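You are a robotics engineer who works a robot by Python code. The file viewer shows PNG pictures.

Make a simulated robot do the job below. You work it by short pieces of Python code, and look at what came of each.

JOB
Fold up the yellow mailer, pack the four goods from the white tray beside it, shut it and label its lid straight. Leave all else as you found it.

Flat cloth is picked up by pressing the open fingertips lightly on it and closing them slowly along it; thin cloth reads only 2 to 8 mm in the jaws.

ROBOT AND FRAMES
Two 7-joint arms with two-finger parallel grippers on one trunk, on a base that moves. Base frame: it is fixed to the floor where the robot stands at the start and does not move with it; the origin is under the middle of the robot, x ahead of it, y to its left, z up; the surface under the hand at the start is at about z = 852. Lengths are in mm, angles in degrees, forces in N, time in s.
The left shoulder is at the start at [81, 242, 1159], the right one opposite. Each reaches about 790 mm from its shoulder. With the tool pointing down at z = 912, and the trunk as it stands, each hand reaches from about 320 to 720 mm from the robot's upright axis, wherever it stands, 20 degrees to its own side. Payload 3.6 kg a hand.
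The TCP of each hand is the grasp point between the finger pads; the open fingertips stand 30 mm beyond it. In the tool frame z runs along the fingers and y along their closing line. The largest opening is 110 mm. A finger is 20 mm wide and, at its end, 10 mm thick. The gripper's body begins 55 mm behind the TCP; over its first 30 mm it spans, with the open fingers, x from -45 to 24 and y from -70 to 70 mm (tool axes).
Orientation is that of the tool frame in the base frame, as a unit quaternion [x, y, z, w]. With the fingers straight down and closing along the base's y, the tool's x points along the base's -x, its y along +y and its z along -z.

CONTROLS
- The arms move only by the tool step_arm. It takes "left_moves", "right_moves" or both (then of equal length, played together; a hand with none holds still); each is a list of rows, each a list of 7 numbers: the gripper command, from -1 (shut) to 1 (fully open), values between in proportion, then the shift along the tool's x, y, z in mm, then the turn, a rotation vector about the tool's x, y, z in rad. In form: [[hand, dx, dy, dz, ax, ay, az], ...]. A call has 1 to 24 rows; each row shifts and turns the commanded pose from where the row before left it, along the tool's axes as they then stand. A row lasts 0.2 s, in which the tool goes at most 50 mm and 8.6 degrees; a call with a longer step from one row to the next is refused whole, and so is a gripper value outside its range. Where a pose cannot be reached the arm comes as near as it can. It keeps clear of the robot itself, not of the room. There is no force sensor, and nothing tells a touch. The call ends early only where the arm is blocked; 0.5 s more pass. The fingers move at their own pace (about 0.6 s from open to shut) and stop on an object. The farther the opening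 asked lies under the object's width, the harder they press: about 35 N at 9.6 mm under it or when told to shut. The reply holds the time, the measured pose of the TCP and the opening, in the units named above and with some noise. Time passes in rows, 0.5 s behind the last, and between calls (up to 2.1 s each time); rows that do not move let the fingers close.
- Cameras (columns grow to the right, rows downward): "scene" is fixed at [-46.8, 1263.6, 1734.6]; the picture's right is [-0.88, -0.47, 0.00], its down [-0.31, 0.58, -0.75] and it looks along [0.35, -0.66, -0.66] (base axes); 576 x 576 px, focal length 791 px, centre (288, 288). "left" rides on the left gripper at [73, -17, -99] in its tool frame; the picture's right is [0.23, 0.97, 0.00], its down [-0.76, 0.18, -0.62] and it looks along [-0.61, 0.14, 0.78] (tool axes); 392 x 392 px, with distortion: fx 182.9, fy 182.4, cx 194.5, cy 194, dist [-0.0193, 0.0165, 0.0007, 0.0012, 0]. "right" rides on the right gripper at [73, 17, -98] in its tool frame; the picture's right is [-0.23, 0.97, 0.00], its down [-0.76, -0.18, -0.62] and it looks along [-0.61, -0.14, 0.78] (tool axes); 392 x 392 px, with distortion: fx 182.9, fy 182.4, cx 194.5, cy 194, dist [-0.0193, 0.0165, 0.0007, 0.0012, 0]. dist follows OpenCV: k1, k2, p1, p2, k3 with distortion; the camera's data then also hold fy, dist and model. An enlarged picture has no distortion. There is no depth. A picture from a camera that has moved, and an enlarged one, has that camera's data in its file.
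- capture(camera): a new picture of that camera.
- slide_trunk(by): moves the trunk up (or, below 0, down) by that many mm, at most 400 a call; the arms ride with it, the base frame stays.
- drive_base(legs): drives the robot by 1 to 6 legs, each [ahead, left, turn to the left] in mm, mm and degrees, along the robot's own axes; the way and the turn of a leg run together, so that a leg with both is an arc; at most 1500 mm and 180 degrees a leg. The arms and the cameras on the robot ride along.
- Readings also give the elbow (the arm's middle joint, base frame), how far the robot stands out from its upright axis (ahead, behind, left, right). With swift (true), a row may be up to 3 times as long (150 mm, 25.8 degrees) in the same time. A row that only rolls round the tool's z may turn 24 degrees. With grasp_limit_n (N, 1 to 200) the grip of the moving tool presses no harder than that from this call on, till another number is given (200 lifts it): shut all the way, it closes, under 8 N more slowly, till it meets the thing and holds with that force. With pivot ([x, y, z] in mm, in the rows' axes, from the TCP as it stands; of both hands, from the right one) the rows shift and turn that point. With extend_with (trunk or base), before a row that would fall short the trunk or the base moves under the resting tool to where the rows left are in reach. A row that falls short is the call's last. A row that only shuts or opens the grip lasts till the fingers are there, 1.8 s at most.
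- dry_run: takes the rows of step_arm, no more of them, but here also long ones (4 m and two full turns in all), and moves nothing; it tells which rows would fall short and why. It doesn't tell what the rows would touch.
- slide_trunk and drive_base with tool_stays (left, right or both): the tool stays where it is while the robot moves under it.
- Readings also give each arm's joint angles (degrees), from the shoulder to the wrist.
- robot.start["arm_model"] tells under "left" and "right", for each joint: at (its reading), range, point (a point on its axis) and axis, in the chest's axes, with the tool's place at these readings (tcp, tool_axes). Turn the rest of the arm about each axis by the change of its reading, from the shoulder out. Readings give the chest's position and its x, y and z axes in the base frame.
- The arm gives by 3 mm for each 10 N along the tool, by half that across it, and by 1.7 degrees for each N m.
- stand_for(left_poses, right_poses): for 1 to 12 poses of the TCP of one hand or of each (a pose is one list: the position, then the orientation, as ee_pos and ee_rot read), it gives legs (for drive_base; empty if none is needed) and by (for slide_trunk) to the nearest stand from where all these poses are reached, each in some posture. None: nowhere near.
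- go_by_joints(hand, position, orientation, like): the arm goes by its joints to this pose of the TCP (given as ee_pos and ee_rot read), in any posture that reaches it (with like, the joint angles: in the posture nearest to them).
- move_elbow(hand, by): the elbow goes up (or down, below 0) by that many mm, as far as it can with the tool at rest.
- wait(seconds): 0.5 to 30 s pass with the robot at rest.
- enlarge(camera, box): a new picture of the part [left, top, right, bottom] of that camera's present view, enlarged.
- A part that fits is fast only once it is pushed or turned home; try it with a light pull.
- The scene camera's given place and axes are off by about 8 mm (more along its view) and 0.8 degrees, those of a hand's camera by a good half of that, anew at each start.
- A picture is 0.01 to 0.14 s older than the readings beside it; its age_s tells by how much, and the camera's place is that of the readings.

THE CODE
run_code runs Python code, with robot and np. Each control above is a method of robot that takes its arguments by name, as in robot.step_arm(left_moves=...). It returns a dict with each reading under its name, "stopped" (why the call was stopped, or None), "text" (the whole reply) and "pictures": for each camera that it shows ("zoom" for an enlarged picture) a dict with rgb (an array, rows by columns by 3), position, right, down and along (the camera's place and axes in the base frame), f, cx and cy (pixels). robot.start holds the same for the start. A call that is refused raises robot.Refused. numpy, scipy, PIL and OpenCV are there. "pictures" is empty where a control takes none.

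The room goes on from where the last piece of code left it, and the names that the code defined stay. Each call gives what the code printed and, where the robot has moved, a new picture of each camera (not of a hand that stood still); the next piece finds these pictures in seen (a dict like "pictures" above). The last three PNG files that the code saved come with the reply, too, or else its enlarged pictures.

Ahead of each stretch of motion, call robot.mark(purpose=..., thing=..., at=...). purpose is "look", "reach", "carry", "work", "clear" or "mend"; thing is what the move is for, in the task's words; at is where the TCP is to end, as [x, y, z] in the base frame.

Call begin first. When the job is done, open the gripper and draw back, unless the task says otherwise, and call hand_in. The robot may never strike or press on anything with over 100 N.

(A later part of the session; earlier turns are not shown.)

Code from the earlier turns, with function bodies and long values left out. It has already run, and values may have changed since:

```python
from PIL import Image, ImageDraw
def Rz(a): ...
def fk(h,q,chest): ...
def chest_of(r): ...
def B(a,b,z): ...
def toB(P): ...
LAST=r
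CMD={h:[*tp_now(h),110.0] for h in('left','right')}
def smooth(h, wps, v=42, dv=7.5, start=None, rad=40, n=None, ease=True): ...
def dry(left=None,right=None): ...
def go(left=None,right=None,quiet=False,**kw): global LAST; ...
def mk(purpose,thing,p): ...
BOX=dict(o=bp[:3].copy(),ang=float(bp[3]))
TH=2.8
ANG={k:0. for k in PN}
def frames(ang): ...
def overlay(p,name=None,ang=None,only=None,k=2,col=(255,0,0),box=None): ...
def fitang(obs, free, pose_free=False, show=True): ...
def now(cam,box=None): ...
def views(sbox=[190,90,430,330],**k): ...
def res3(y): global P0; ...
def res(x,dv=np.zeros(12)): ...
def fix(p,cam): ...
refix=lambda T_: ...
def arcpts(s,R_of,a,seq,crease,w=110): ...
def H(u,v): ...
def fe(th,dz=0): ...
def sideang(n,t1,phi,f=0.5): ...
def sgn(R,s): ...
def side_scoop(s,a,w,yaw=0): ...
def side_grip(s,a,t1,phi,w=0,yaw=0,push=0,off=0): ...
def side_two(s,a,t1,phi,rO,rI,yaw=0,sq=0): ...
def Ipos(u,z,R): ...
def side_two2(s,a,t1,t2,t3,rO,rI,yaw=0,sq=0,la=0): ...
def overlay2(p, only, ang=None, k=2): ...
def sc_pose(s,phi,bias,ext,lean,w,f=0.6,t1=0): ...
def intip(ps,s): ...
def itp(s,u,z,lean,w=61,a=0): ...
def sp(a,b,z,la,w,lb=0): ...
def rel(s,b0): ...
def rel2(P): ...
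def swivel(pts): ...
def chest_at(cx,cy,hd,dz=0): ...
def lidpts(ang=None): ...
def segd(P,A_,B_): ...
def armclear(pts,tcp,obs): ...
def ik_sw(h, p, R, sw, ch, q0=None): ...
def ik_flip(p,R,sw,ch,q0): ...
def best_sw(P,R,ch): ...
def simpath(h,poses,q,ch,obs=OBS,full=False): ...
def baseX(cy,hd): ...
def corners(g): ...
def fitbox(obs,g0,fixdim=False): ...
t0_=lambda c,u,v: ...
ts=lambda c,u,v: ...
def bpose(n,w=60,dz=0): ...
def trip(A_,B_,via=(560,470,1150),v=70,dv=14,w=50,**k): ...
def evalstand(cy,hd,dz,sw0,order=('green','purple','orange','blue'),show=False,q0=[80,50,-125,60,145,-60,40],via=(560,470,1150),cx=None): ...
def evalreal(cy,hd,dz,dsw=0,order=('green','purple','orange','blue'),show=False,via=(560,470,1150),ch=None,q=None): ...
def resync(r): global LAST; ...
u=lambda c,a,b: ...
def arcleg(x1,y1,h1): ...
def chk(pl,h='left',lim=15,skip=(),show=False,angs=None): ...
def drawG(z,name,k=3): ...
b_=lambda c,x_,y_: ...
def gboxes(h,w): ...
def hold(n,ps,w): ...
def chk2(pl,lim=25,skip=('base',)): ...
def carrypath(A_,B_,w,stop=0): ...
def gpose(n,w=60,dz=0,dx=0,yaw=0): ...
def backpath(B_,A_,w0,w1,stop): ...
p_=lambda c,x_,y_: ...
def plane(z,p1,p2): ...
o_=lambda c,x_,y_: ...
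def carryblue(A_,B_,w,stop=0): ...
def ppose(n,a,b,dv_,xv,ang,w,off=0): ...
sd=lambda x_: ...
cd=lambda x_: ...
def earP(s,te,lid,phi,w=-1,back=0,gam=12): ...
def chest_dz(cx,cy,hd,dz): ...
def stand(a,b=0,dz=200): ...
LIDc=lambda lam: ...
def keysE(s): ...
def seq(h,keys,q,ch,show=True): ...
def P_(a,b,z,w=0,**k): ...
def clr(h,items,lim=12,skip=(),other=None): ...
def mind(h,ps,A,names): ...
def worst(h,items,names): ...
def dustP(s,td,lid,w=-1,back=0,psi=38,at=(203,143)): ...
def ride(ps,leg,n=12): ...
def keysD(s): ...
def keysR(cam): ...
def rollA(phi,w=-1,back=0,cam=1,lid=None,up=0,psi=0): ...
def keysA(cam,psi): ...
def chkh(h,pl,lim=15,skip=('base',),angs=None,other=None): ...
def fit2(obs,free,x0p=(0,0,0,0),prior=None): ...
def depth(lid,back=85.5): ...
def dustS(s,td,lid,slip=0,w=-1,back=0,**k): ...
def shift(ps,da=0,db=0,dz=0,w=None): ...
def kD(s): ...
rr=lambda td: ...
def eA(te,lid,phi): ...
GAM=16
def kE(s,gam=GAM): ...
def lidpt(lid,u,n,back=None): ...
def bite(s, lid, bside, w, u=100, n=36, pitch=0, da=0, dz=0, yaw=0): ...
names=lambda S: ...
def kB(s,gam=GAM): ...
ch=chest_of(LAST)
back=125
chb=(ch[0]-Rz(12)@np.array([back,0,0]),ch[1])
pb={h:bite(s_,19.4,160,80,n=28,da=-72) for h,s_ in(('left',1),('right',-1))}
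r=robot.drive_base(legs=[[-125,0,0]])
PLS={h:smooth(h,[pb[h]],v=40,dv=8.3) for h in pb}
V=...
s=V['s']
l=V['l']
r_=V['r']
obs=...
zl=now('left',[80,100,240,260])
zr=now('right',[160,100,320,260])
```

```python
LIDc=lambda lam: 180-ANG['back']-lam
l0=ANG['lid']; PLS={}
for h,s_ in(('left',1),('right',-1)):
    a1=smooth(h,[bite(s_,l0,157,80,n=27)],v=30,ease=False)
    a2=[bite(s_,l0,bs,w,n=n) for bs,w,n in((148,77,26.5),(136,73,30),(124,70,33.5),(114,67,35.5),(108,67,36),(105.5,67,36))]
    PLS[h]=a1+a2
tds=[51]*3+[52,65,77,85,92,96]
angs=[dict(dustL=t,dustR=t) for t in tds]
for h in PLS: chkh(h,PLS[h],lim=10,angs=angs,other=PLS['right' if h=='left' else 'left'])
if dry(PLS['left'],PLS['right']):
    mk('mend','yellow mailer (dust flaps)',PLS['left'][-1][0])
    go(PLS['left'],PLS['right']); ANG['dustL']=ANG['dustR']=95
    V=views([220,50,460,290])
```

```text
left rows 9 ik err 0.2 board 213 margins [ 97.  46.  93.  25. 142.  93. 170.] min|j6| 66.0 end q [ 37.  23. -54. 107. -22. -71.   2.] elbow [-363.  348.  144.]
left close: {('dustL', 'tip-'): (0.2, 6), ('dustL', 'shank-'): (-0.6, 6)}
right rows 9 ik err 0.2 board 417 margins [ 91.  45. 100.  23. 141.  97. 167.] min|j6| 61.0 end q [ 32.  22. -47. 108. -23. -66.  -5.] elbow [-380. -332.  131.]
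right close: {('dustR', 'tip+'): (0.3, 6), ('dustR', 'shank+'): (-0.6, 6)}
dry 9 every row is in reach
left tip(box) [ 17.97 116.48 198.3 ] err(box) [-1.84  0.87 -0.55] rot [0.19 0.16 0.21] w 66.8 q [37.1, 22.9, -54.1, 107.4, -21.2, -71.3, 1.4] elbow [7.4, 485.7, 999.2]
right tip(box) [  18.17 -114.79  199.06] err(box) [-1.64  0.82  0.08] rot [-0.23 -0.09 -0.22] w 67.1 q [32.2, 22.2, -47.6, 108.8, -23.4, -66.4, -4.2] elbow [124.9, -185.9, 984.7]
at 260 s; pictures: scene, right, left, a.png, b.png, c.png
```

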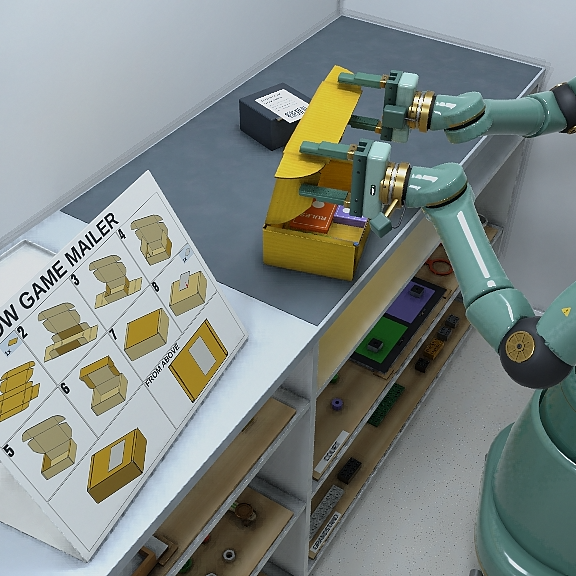

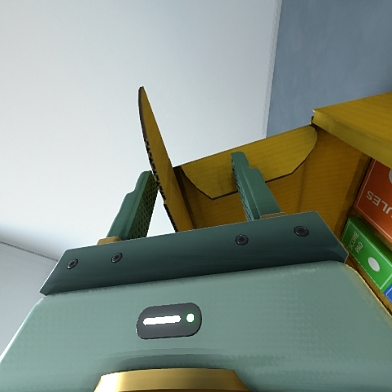

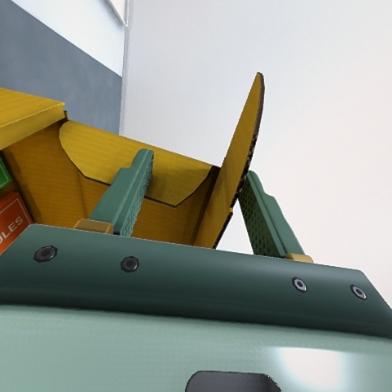

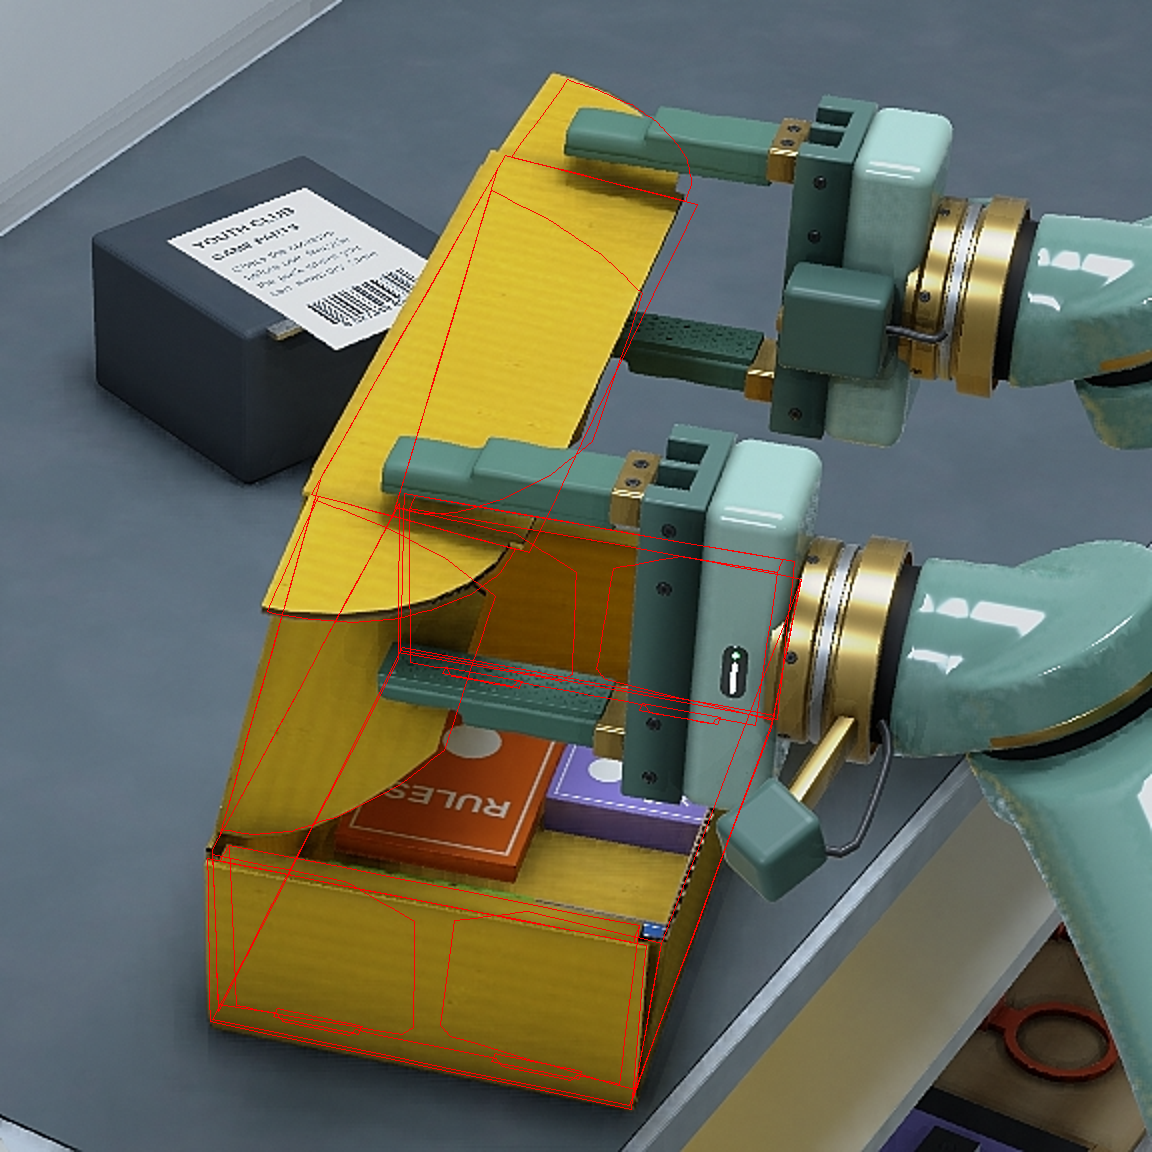

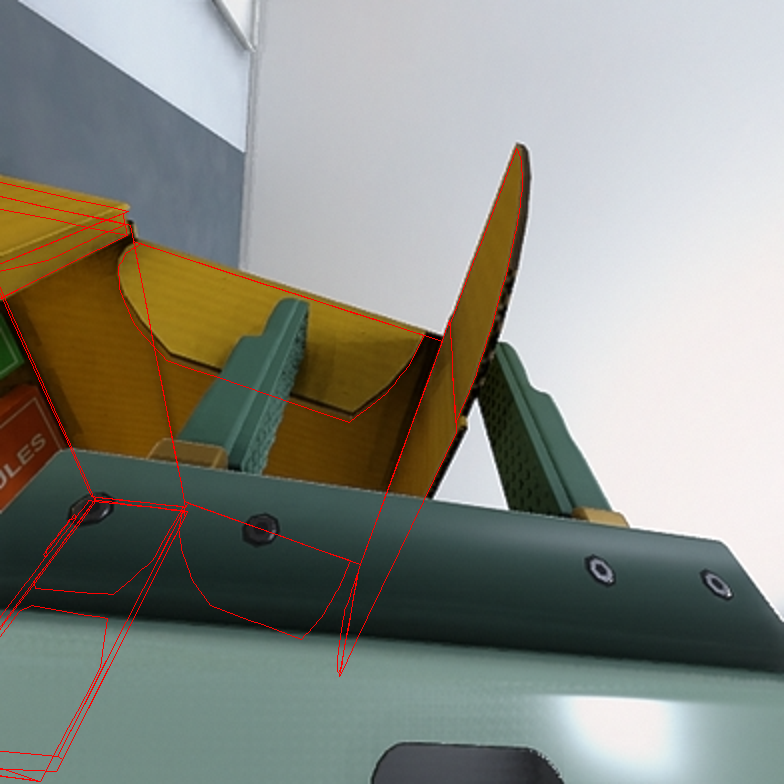

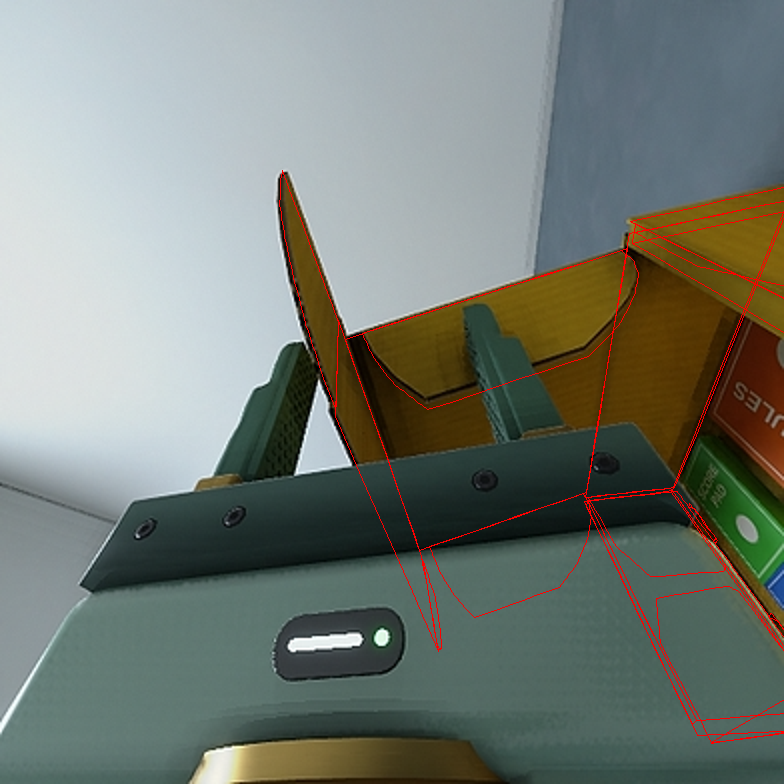

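```python
s=V['s']; l=V['l']; r_=V['r']
obs=[(s,'cherryR',(310.5,-184.3,-TH),*H(553,73)),(s,'cherryL',(310.5,184.3),*H(263,609)),(s,'flap',(375.8,118.4),*H(523,547)),
 (s,'outerL',(-77.2,121.6,-TH),*H(634,1106)),(s,'outerL',(-77.2,194.8,-TH),*H(643,943)),(s,'outerL',(77.2,194.8,-TH),*H(206,860)),(s,'outerL',(77.2,121.6,-TH),*H(210,1021)),
 (s,'dustL',(281,172,-TH),*H(484,594)),(s,'back',(148.7,115.3),*H(210,846)),
 (l,'cherryL',(310.5,184.3),*H(520,145)),(l,'outerL',(77.2,194.8,-TH),*H(128,205)),(l,'dustL',(281,172),*H(352,414)),(l,'dustL',(215,172),*H(172,354)),
 (r_,'cherryR',(310.5,-184.3),*H(283,172)),(r_,'outerR',(77.2,-194.8,-TH),*H(627,219)),(r_,'dustR',(281,-172),*H(426,400)),(r_,'dustR',(215,-172),*H(585,349))]
fitang(obs,['lid','flap','dustL','dustR'],True)
zl=now('left',[40,85,200,245]); zr=now('right',[170,85,330,245])
overlay(zl,'b.png'); overlay(zr,'c.png')
```

```text
{'lid': np.float64(13.5), 'flap': np.float64(82.7), 'dustL': np.float64(93.0), 'dustR': np.float64(94.3), 'da': np.float64(1.9), 'db': np.float64(-0.5), 'dth': np.float64(0.6)} max res 1.5 {'o': array([433.71, 218.08, 855.3 ]), 'ang': np.float64(12.362265336726576)}
at 260 s; pictures: b.png, c.png
```

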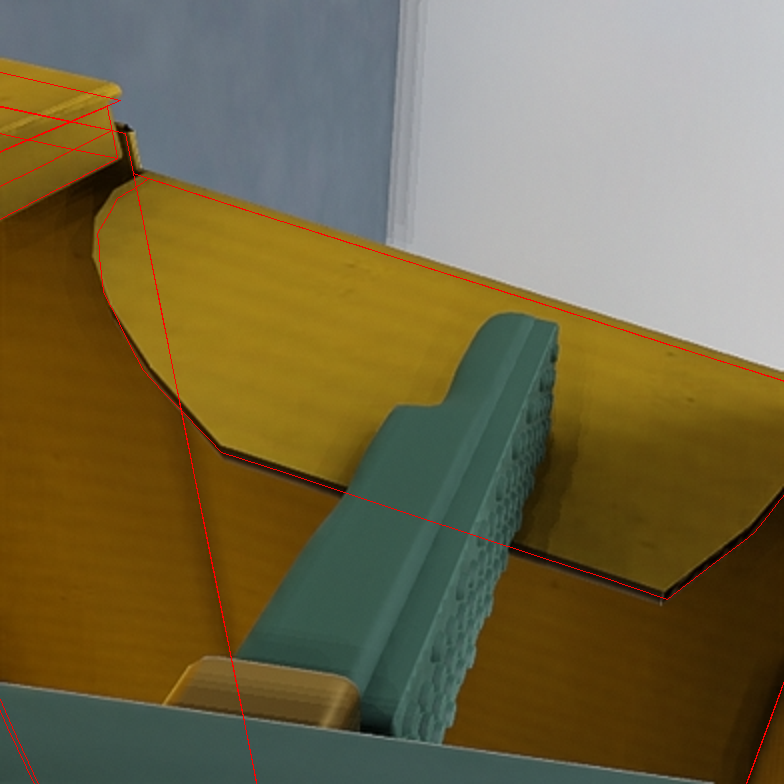

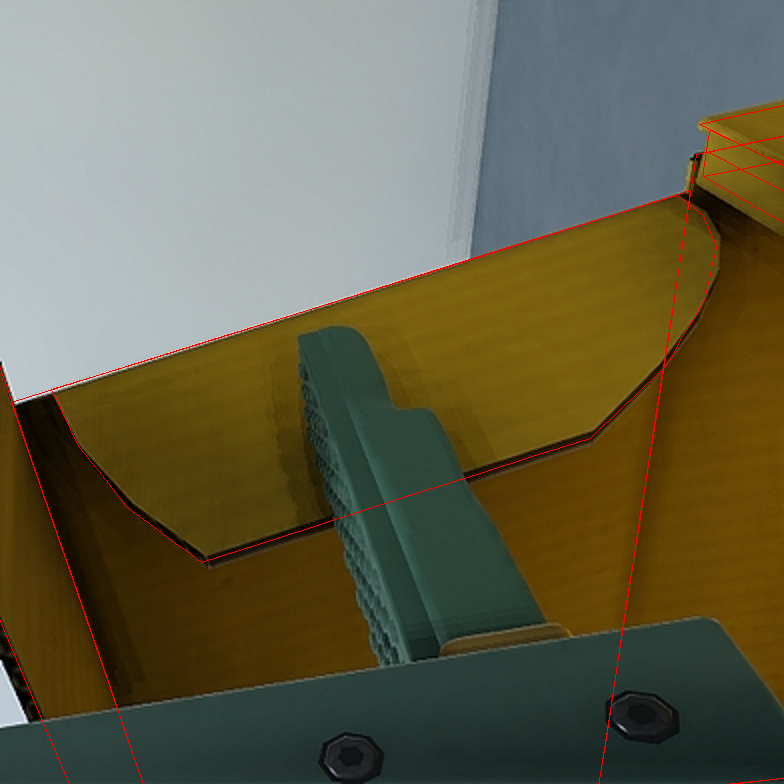

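```python
def lidco(h):
    p,R,w=CMD[h]; tip=toB(p+R@[0,0,30])-np.array([0,0,w/2+5]); Rl,tl=frames(ANG)['lid']; c=Rl.T@(tip-tl); return c[0]-148.7,c[2]+TH/2,abs(tip[1])-10
UN={h:lidco(h) for h in('left','right')}; print(UN)
LL=[16,20.5,26,31.5,37,42,46,49]; PLS={}
for h,s_ in(('left',1),('right',-1)):
    u,n,bs=UN[h]; PLS[h]=[bite(s_,l_,bs-0.8,67,u=u-1.0*min(1,i/3),n=n) for i,l_ in enumerate(LL)]
angs=[dict(lid=t) for t in LL]
for h in PLS: chkh(h,PLS[h],lim=12,angs=angs,other=PLS['right' if h=='left' else 'left'])
if dry(PLS['left'],PLS['right']):
    mk('mend','yellow mailer (lid with dust flaps)',PLS['left'][-1][0])
    go(PLS['left'],PLS['right']); ANG['lid']=49
    V=views([220,70,460,310])
```

```text
{'left': (np.float64(99.68309864187736), np.float64(37.80259179172112), np.float64(105.77596447808507)), 'right': (np.float64(100.24058573841867), np.float64(40.339058935909726), np.float64(105.20943666788268))}
left rows 8 ik err 0.2 board 247 margins [ 95.  45.  90.  35. 132.  92. 163.] min|j6| 72.0 end q [ 29.  24. -57. 108. -32. -72.   9.] elbow [-397.  358.  124.]
left close: {('flap', 'tip+'): (2.6, 4), ('dustL', 'tip-'): (-2.0, 0), ('dustL', 'shank-'): (-1.4, 7), ('cherryL', 'tip+'): (3.7, 4), ('lid', 'tip+'): (2.6, 4), ('flap', 'shank+'): (6.6, 7), ('dustL', 'tip+'): (9.9, 5), ('cherryL', 'shank+'): (6.9, 7), ('lid', 'shank+'): (6.6, 7), ('flap', 'clamp-'): (10.9, 7)}
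right rows 8 ik err 0.2 board 419 margins [ 90.  46.  97.  34. 130.  99. 168.] min|j6| 64.0 end q [ 24.  24. -50. 109. -34. -64.   4.] elbow [-425. -338.  115.]
right close: {('flap', 'tip-'): (1.5, 4), ('dustR', 'tip+'): (-1.6, 7), ('dustR', 'shank+'): (-0.5, 6), ('cherryR', 'tip-'): (2.6, 4), ('lid', 'tip-'): (1.5, 4), ('flap', 'shank-'): (6.9, 7), ('dustR', 'tip-'): (8.6, 5), ('cherryR', 'shank-'): (6.9, 7), ('lid', 'shank-'): (7.3, 7)}
dry 8 every row is in reach
left tip(box) [-23.2  115.24 148.04] err(box) [-2.18  0.24  0.27] rot [0.11 0.14 0.05] w 66.9 q [29.6, 24.1, -57.4, 108.2, -31.0, -72.3, 8.7] elbow [-29.2, 481.9, 981.1]
right tip(box) [ -24.36 -112.94  147.01] err(box) [-1.23  1.53  0.68] rot [-0.03  0.01 -0.11] w 66.9 q [23.8, 23.9, -49.8, 109.6, -34.6, -64.1, 3.0] elbow [89.9, -203.1, 971.1]
at 262 s; pictures: scene, right, left, a.png, b.png, c.png
```

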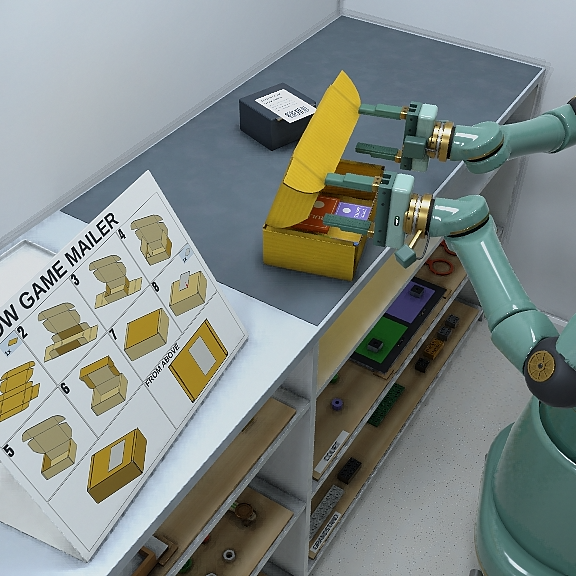

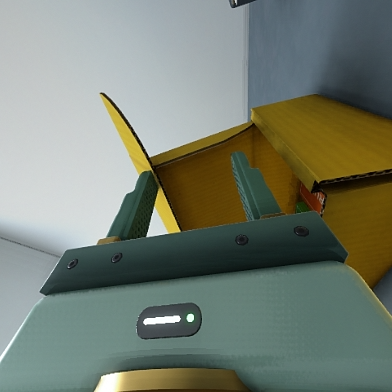

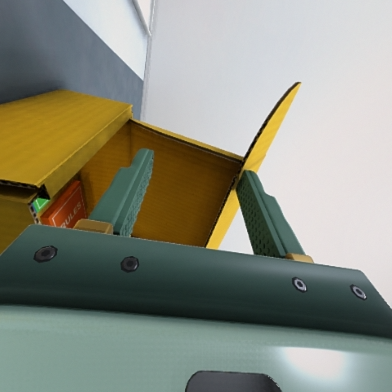

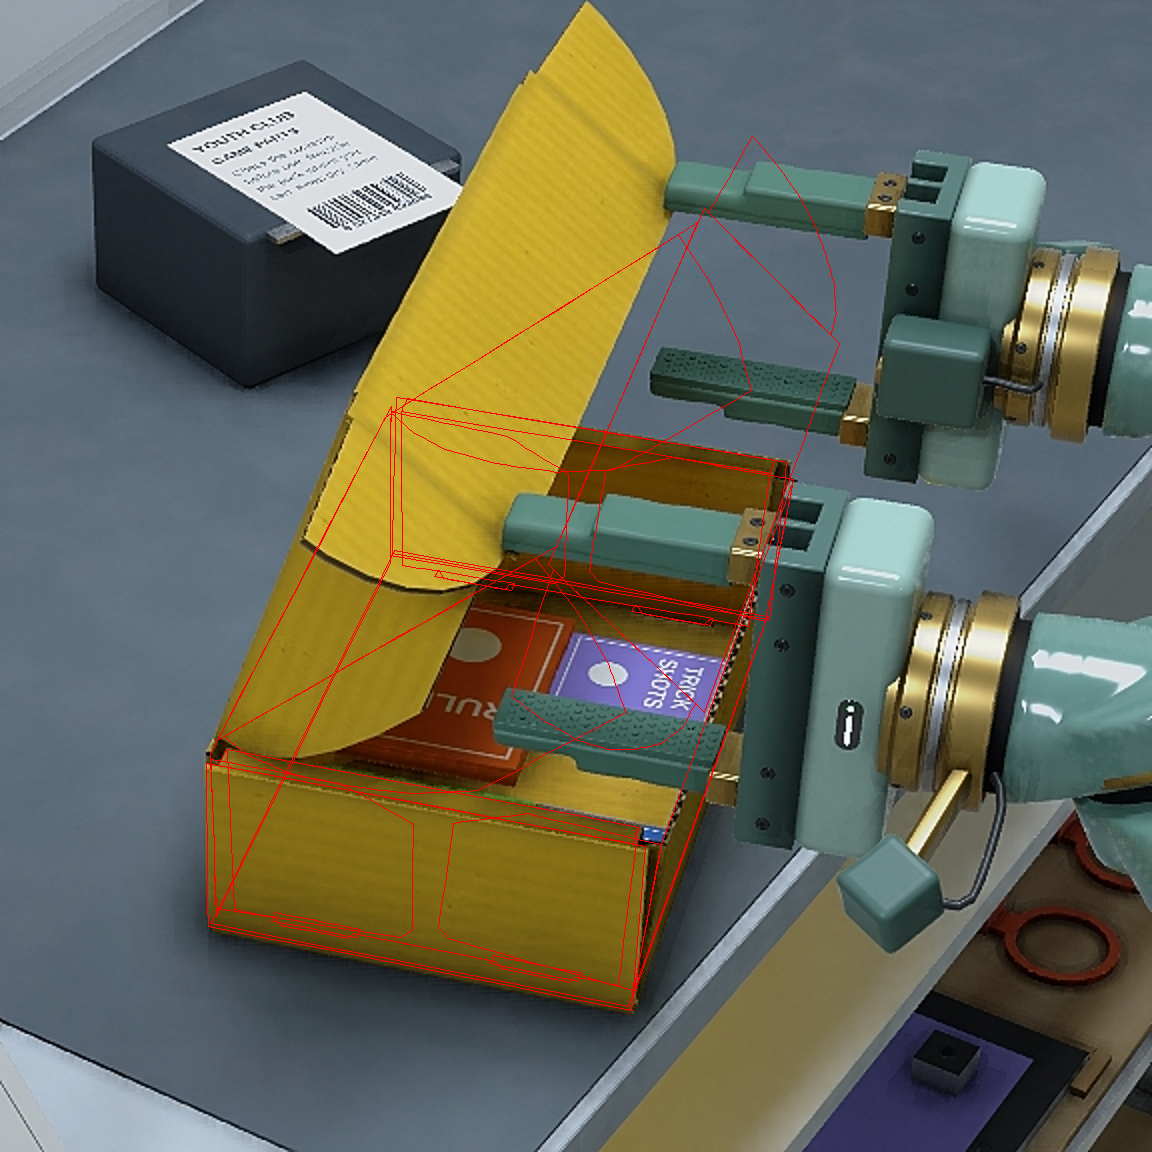

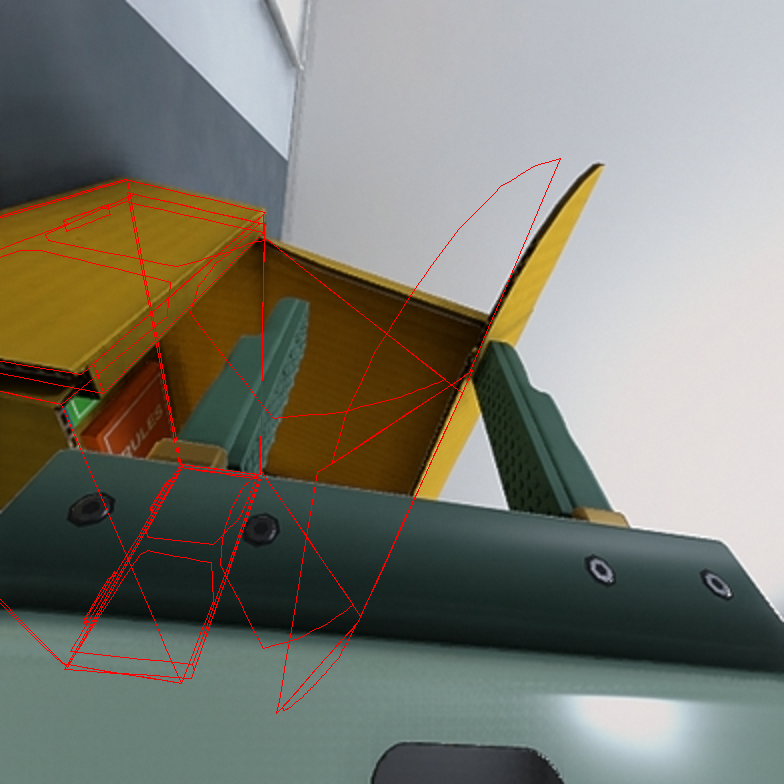

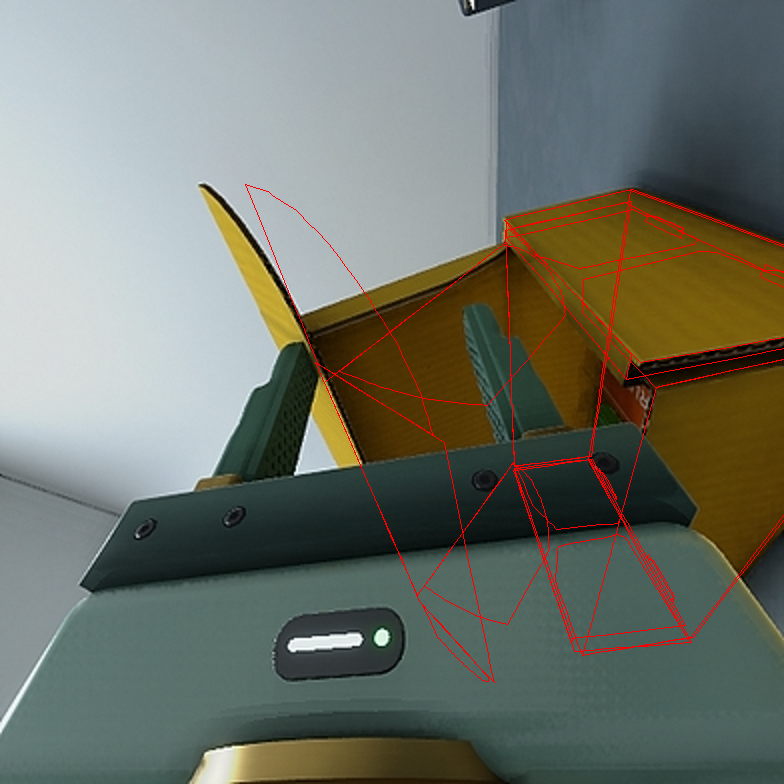

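```python
def bite2(s,lid,bside,w,pitch,over=12,gap=0,da=0,dz=0):
    c=lidpt(lid,155.3,0); z_=np.array([cd(pitch),0,sd(pitch)]); up=np.array([-sd(pitch),0,cd(pitch)]); x_=np.array([0,s,0.])
    Rb=np.column_stack([x_,np.cross(z_,x_),z_]); tip=np.array([c[0]+da,s*(bside+10),c[2]+dz])+up*(TH/2+gap-w/2)+z_*over
    R=Rz(BOX['ang'])@Rb; return (B(*tip)-R@[0,0,30],R,w)
ANG['flap']=83
for lid,bs,w,pt,gap,td in [(17,158,72,-20,8,52),(17,130,66,-20,5,70),(17,106,62,-20,3,96),(28,106,62,-16,0,96),(38,106,62,-9,0,96),(49,105.5,62,-2,0,96),(53,105.5,62,0,0,96)]:
    ps=bite2(1,lid,bs,w,pt,gap=gap); A=dict(lid=lid,dustL=td,dustR=td); w_=worst('left',[(ps,A)],names('L'))
    tip=toB(ps[0]+ps[1]@[0,-(w/2+5),30]); Rl,tl=frames(dict(ANG,**A))['lid']; c=Rl.T@(tip-tl)
    print(lid,bs,w,'lower tip u,n',(c[0]-148.7).round(),(c[2]+1.4).round(),{k:'%d%s'%(v[0],v[1]) for k,v in w_.items() if v[0]<40})
PLS={}
for h,s_ in(('left',1),('right',-1)):
    p,R,w=CMD[h]; up1=shift((p,R,67),da=-8,dz=46); pre=bite2(s_,17,159,74,-20,over=-38,gap=10)
    PLS[h]=smooth(h,[up1,pre],v=24,dv=6,rad=14)
    print(toB(pre[0]+pre[1]@[0,0,30]))
ANG.update(lid=17,dustL=53,dustR=53)
for h in PLS: chkh(h,PLS[h],lim=12,other=PLS['right' if h=='left' else 'left'])
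dry(PLS['left'],PLS['right'])
```

```text
17 158 72 lower tip u,n 93.0 30.0 {'flap': '14motor', 'cherryL': '10tip+', 'dustL': '9shank-'}
17 130 66 lower tip u,n 96.0 28.0 {'flap': '9body', 'cherryL': '6tip+', 'lid': '22tip+', 'dustL': '-1shank-'}
17 106 62 lower tip u,n 98.0 27.0 {'flap': '3tip+', 'cherryL': '4tip+', 'lid': '3tip+', 'dustL': '0tip-'}
28 106 62 lower tip u,n 99.0 36.0 {'flap': '0tip+', 'cherryL': '1tip+', 'lid': '0tip+', 'dustL': '1tip-'}
38 106 62 lower tip u,n 101.0 39.0 {'flap': '0tip+', 'cherryL': '1tip+', 'lid': '0tip+', 'dustL': '1tip-'}
49 105.5 62 lower tip u,n 104.0 42.0 {'flap': '0tip+', 'cherryL': '2tip+', 'lid': '0tip+', 'stripL': '27shank-', 'front': '31shank-', 'dustL': '1tip-'}
53 105.5 62 lower tip u,n 105.0 44.0 {'flap': '0tip+', 'cherryL': '2tip+', 'lid': '0tip+', 'stripL': '18shank-', 'front': '21shank-', 'dustL': '1tip-'}
[ -9.42 169.   209.5 ]
[  -9.42 -169.    209.5 ]
left rows 7 ik err 0.0 board 257 margins [ 96.  47.  90.  22. 135.  73. 158.] min|j6| 73.0 end q [ 36.  27. -41. 122.  18. -91. -14.] elbow [-366.  379.  153.]
left close: {('flap', 'tip+'): (-5.9, 1), ('flap', 'shank+'): (8.1, 0), ('cherryL', 'tip+'): (-5.8, 1)}
right rows 7 ik err 0.0 board 431 margins [ 90.  47.  98.  21. 132.  77. 152.] min|j6| 65.0 end q [ 33.  28. -35. 122.  19. -87. -20.] elbow [-385. -359.  146.]
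right close: {('flap', 'tip-'): (-6.1, 1), ('flap', 'shank-'): (10.2, 0), ('cherryR', 'tip-'): (-5.5, 1)}
dry 7 every row is in reach
at 262 s; pictures: scene
```

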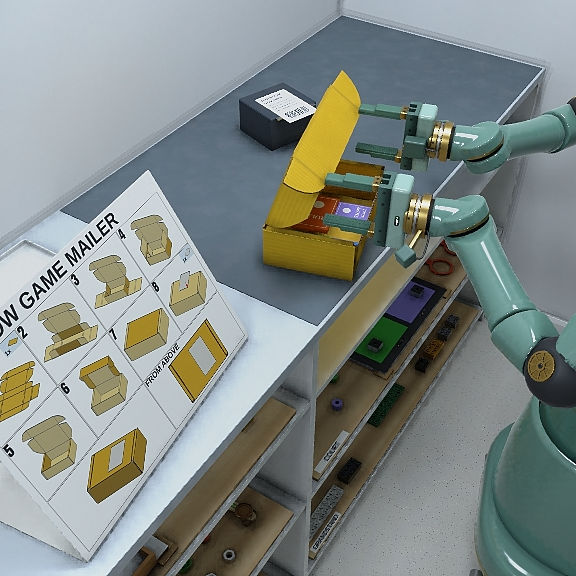

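```python
mk('mend','yellow mailer (dust flaps)',PLS['left'][-1][0])
go(PLS['left'],PLS['right'])
V=views([220,50,460,290])
```

```text
left tip(box) [-11.58 170.38 209.94] err(box) [-2.17  1.52  0.42] rot [-0.15 -0.03 -0.24] w 73.6 q [36.4, 27.8, -40.7, 122.8, 18.8, -91.4, -13.3] elbow [-3.0, 516.6, 1007.1]
right tip(box) [ -10.94 -167.79  210.72] err(box) [-1.52  1.18  1.24] rot [0.15 0.05 0.  ] w 73.9 q [33.0, 27.6, -34.9, 123.2, 19.5, -87.8, -19.6] elbow [135.5, -217.6, 1001.8]
at 264 s; pictures: scene, right, left, a.png, b.png, c.png
```

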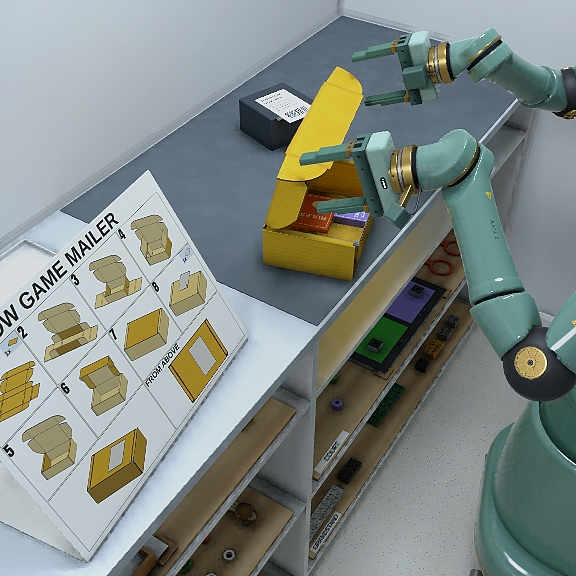

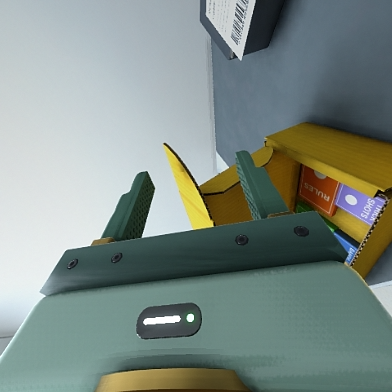

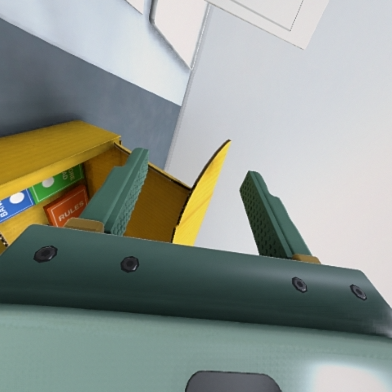

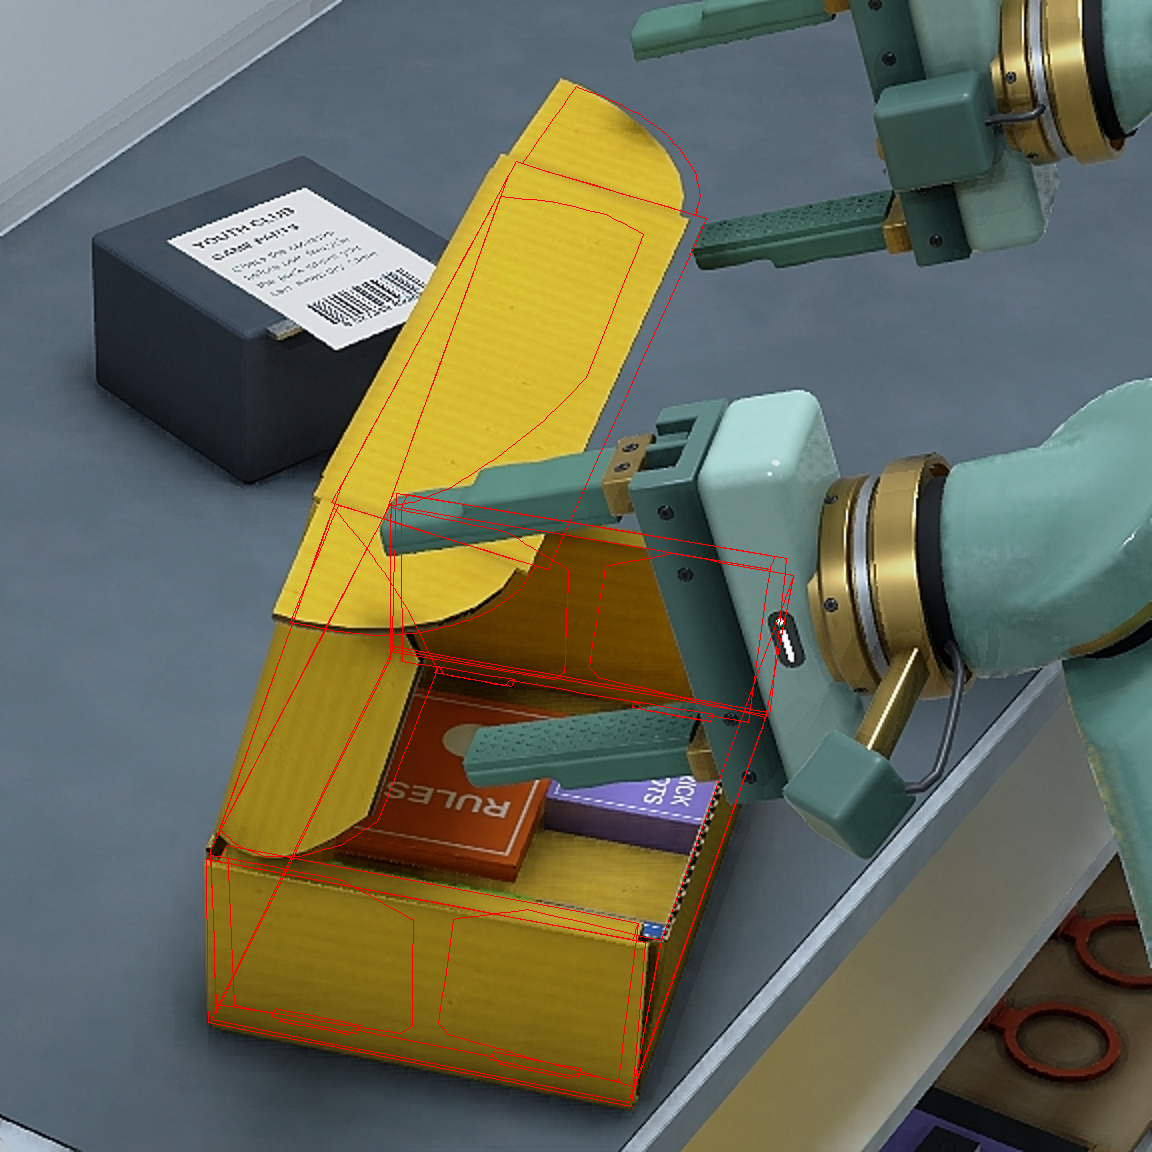

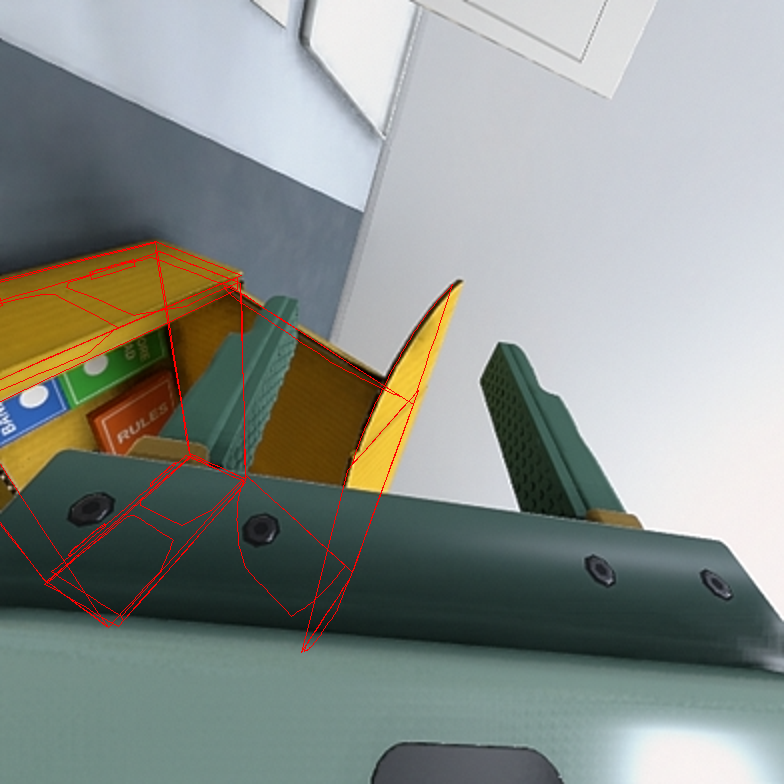

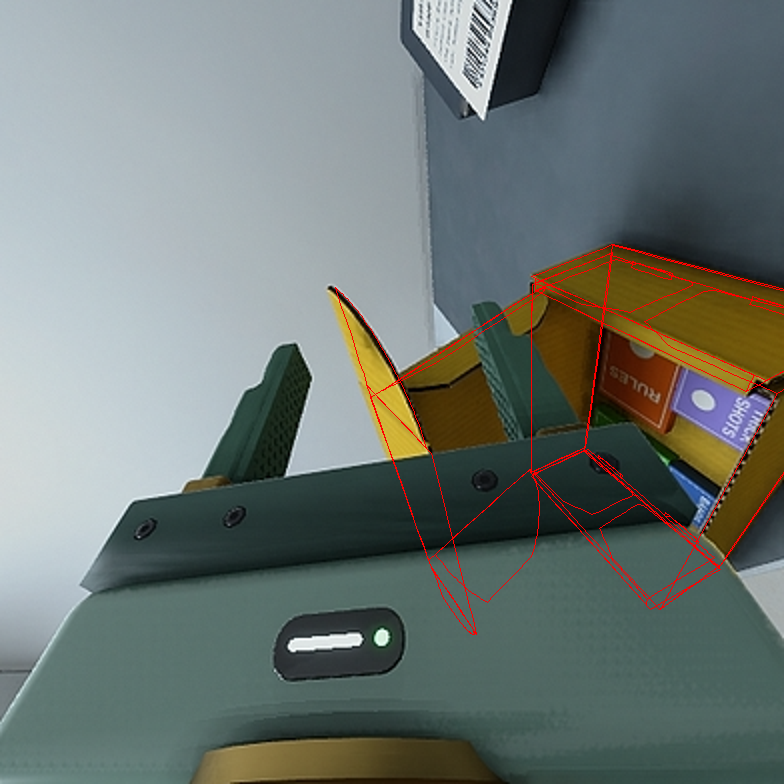

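```python
s=V['s']; l=V['l']; r_=V['r']
obs=[(s,'cherryR',(310.5,-184.3,-TH),*H(561,79)),(s,'cherryL',(310.5,184.3),*H(273,617)),(s,'flap',(375.8,118.4),*H(527,575)),(s,'flap',(375.8,-118.4,-TH),*H(688,217)),
 (s,'outerL',(-77.2,121.6,-TH),*H(634,1106)),(s,'outerL',(-77.2,194.8,-TH),*H(643,943)),(s,'outerL',(77.2,194.8,-TH),*H(206,860)),(s,'outerL',(77.2,121.6,-TH),*H(210,1021)),
 (s,'dustL',(281,172,-TH),*H(419,664)),(s,'dustL',(215,172,-TH),*H(368,817)),(s,'back',(148.7,115.3),*H(210,846)),
 (l,'cherryL',(310.5,184.3),*H(460,281)),(l,'outerL',(77.2,194.8,-TH),*H(241,271)),
 (r_,'cherryR',(310.5,-184.3),*H(331,288)),(r_,'outerR',(77.2,-194.8,-TH),*H(532,275)),(r_,'dustR',(281,-172),*H(449,386))]
ANG['dustR']=80
fitang(obs,['lid','flap','dustL','dustR'],True)
zr=now('right',[185,115,295,225]); overlay(zr,'c.png'); Image.fromarray(now('right',[245,120,295,170])['rgb']).resize((784,784),Image.BICUBIC).save('b.png')
```

```text
{'lid': np.float64(14.8), 'flap': np.float64(88.4), 'dustL': np.float64(52.3), 'dustR': np.float64(68.1), 'da': np.float64(-0.0), 'db': np.float64(0.2), 'dth': np.float64(0.1)} max res 1.7 {'o': array([433.65, 218.3 , 855.3 ]), 'ang': np.float64(12.44420498506455)}
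at 264 s; pictures: c.png, b.png
```

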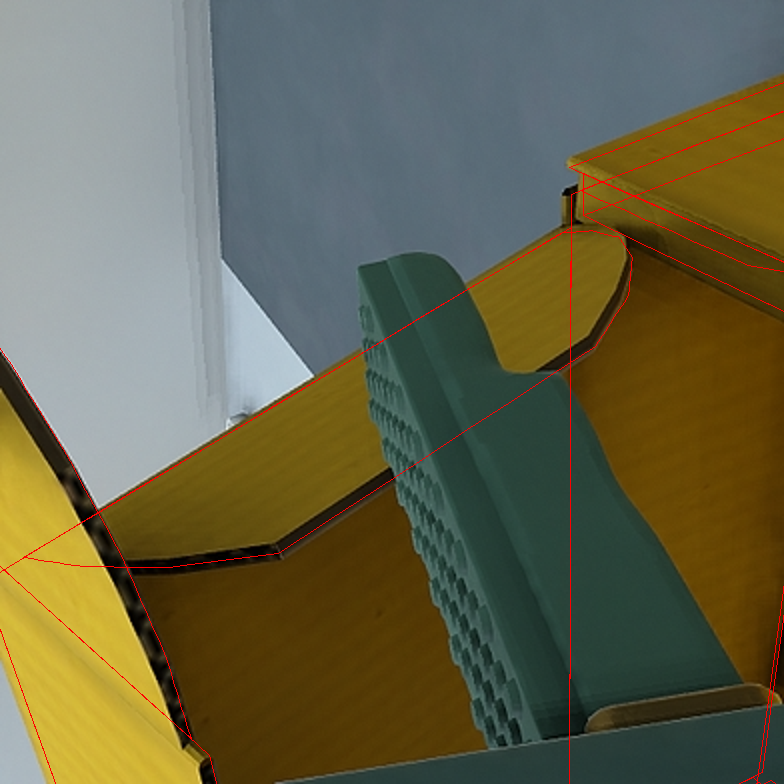

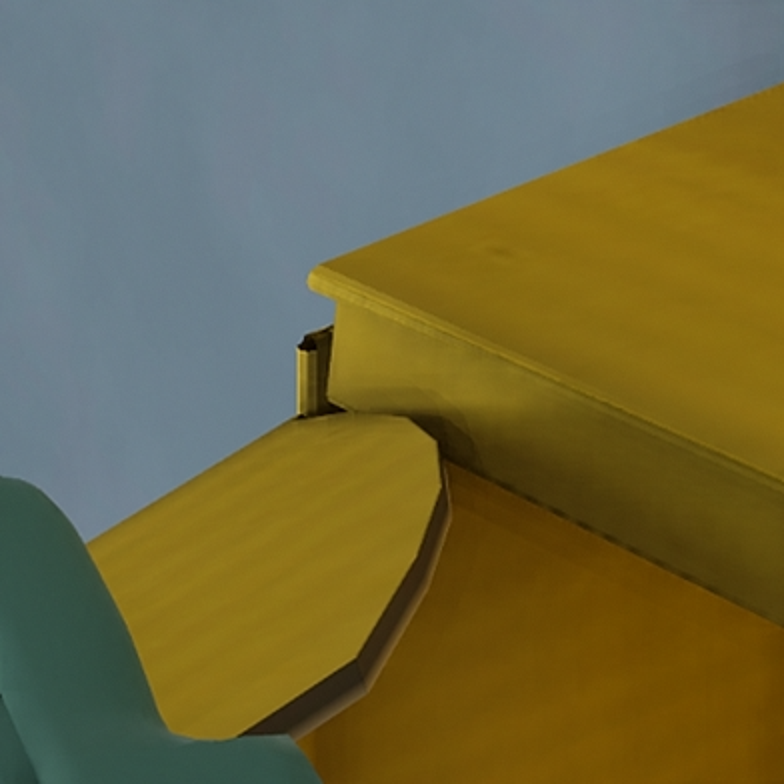

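```python
l0=ANG['lid']; PLS={}
for h,s_ in(('left',1),('right',-1)):
    db=-1.2 ; da=1.8   # hands land ~1.2 left and ~1.8 short of the command
    a1=smooth(h,[bite2(s_,l0,157,72,-20,over=12,gap=8,da=da)],v=22,ease=False)
    a2=[shift(bite2(s_,l0,bs,w,-20,over=12,gap=g,da=da),db=db) for bs,w,g in((148,70,7),(136,67,6),(124,64,5),(114,63,4),(108,63,3.5),(106,63,3))]
    PLS[h]=a1+a2
tds=[52]*(len(a1))+[52,65,77,85,92,96]
angs=[dict(dustL=t,dustR=max(t,68)) for t in tds]
for h in PLS: chkh(h,PLS[h],lim=8,angs=angs,other=PLS['right' if h=='left' else 'left'])
if dry(PLS['left'],PLS['right']):
    mk('mend','yellow mailer (dust flaps)',PLS['left'][-1][0])
    go(PLS['left'],PLS['right']); ANG['dustL']=ANG['dustR']=95
    V=views([220,50,460,290])
```

```text
left rows 9 ik err 0.2 board 207 margins [104.  40. 101.  26. 147.  76. 157.] min|j6| 81.0 end q [ 44.  17. -46. 105.  12. -85. -13.] elbow [-327.  327.  161.]
left close: {('dustL', 'tip-'): (-1.6, 8), ('dustL', 'shank-'): (-1.8, 6), ('flap', 'tip+'): (3.6, 8), ('cherryL', 'tip+'): (4.8, 8), ('lid', 'tip+'): (3.6, 8), ('flap', 'shank+'): (7.3, 8), ('cherryL', 'shank+'): (7.3, 8)}
right rows 9 ik err 0.2 board 410 margins [101.  41. 106.  26. 146.  80. 150.] min|j6| 77.0 end q [ 40.  18. -41. 106.  12. -81. -20.] elbow [-346. -309.  152.]
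right close: {('dustR', 'shank+'): (0.6, 6), ('dustR', 'tip+'): (0.8, 8), ('cherryR', 'tip-'): (4.8, 8), ('flap', 'tip-'): (3.6, 8), ('lid', 'tip-'): (3.6, 8), ('flap', 'shank-'): (7.3, 8), ('cherryR', 'shank-'): (7.3, 8)}
dry 9 every row is in reach
left tip(box) [ 43.08 116.15 194.01] err(box) [-1.64  1.32  1.35] rot [ 0.   -0.27  0.06] w 62.8 q [43.2, 17.2, -45.6, 105.5, 11.2, -85.0, -14.0] elbow [40.9, 463.0, 1017.1]
right tip(box) [  43.01 -118.03  193.58] err(box) [-1.63 -0.69  1.13] rot [-0.01  0.14 -0.29] w 63.4 q [40.0, 17.8, -40.2, 107.0, 12.1, -81.9, -20.3] elbow [158.9, -159.1, 1005.2]
at 266 s; pictures: scene, right, left, a.png, b.png, c.png
```

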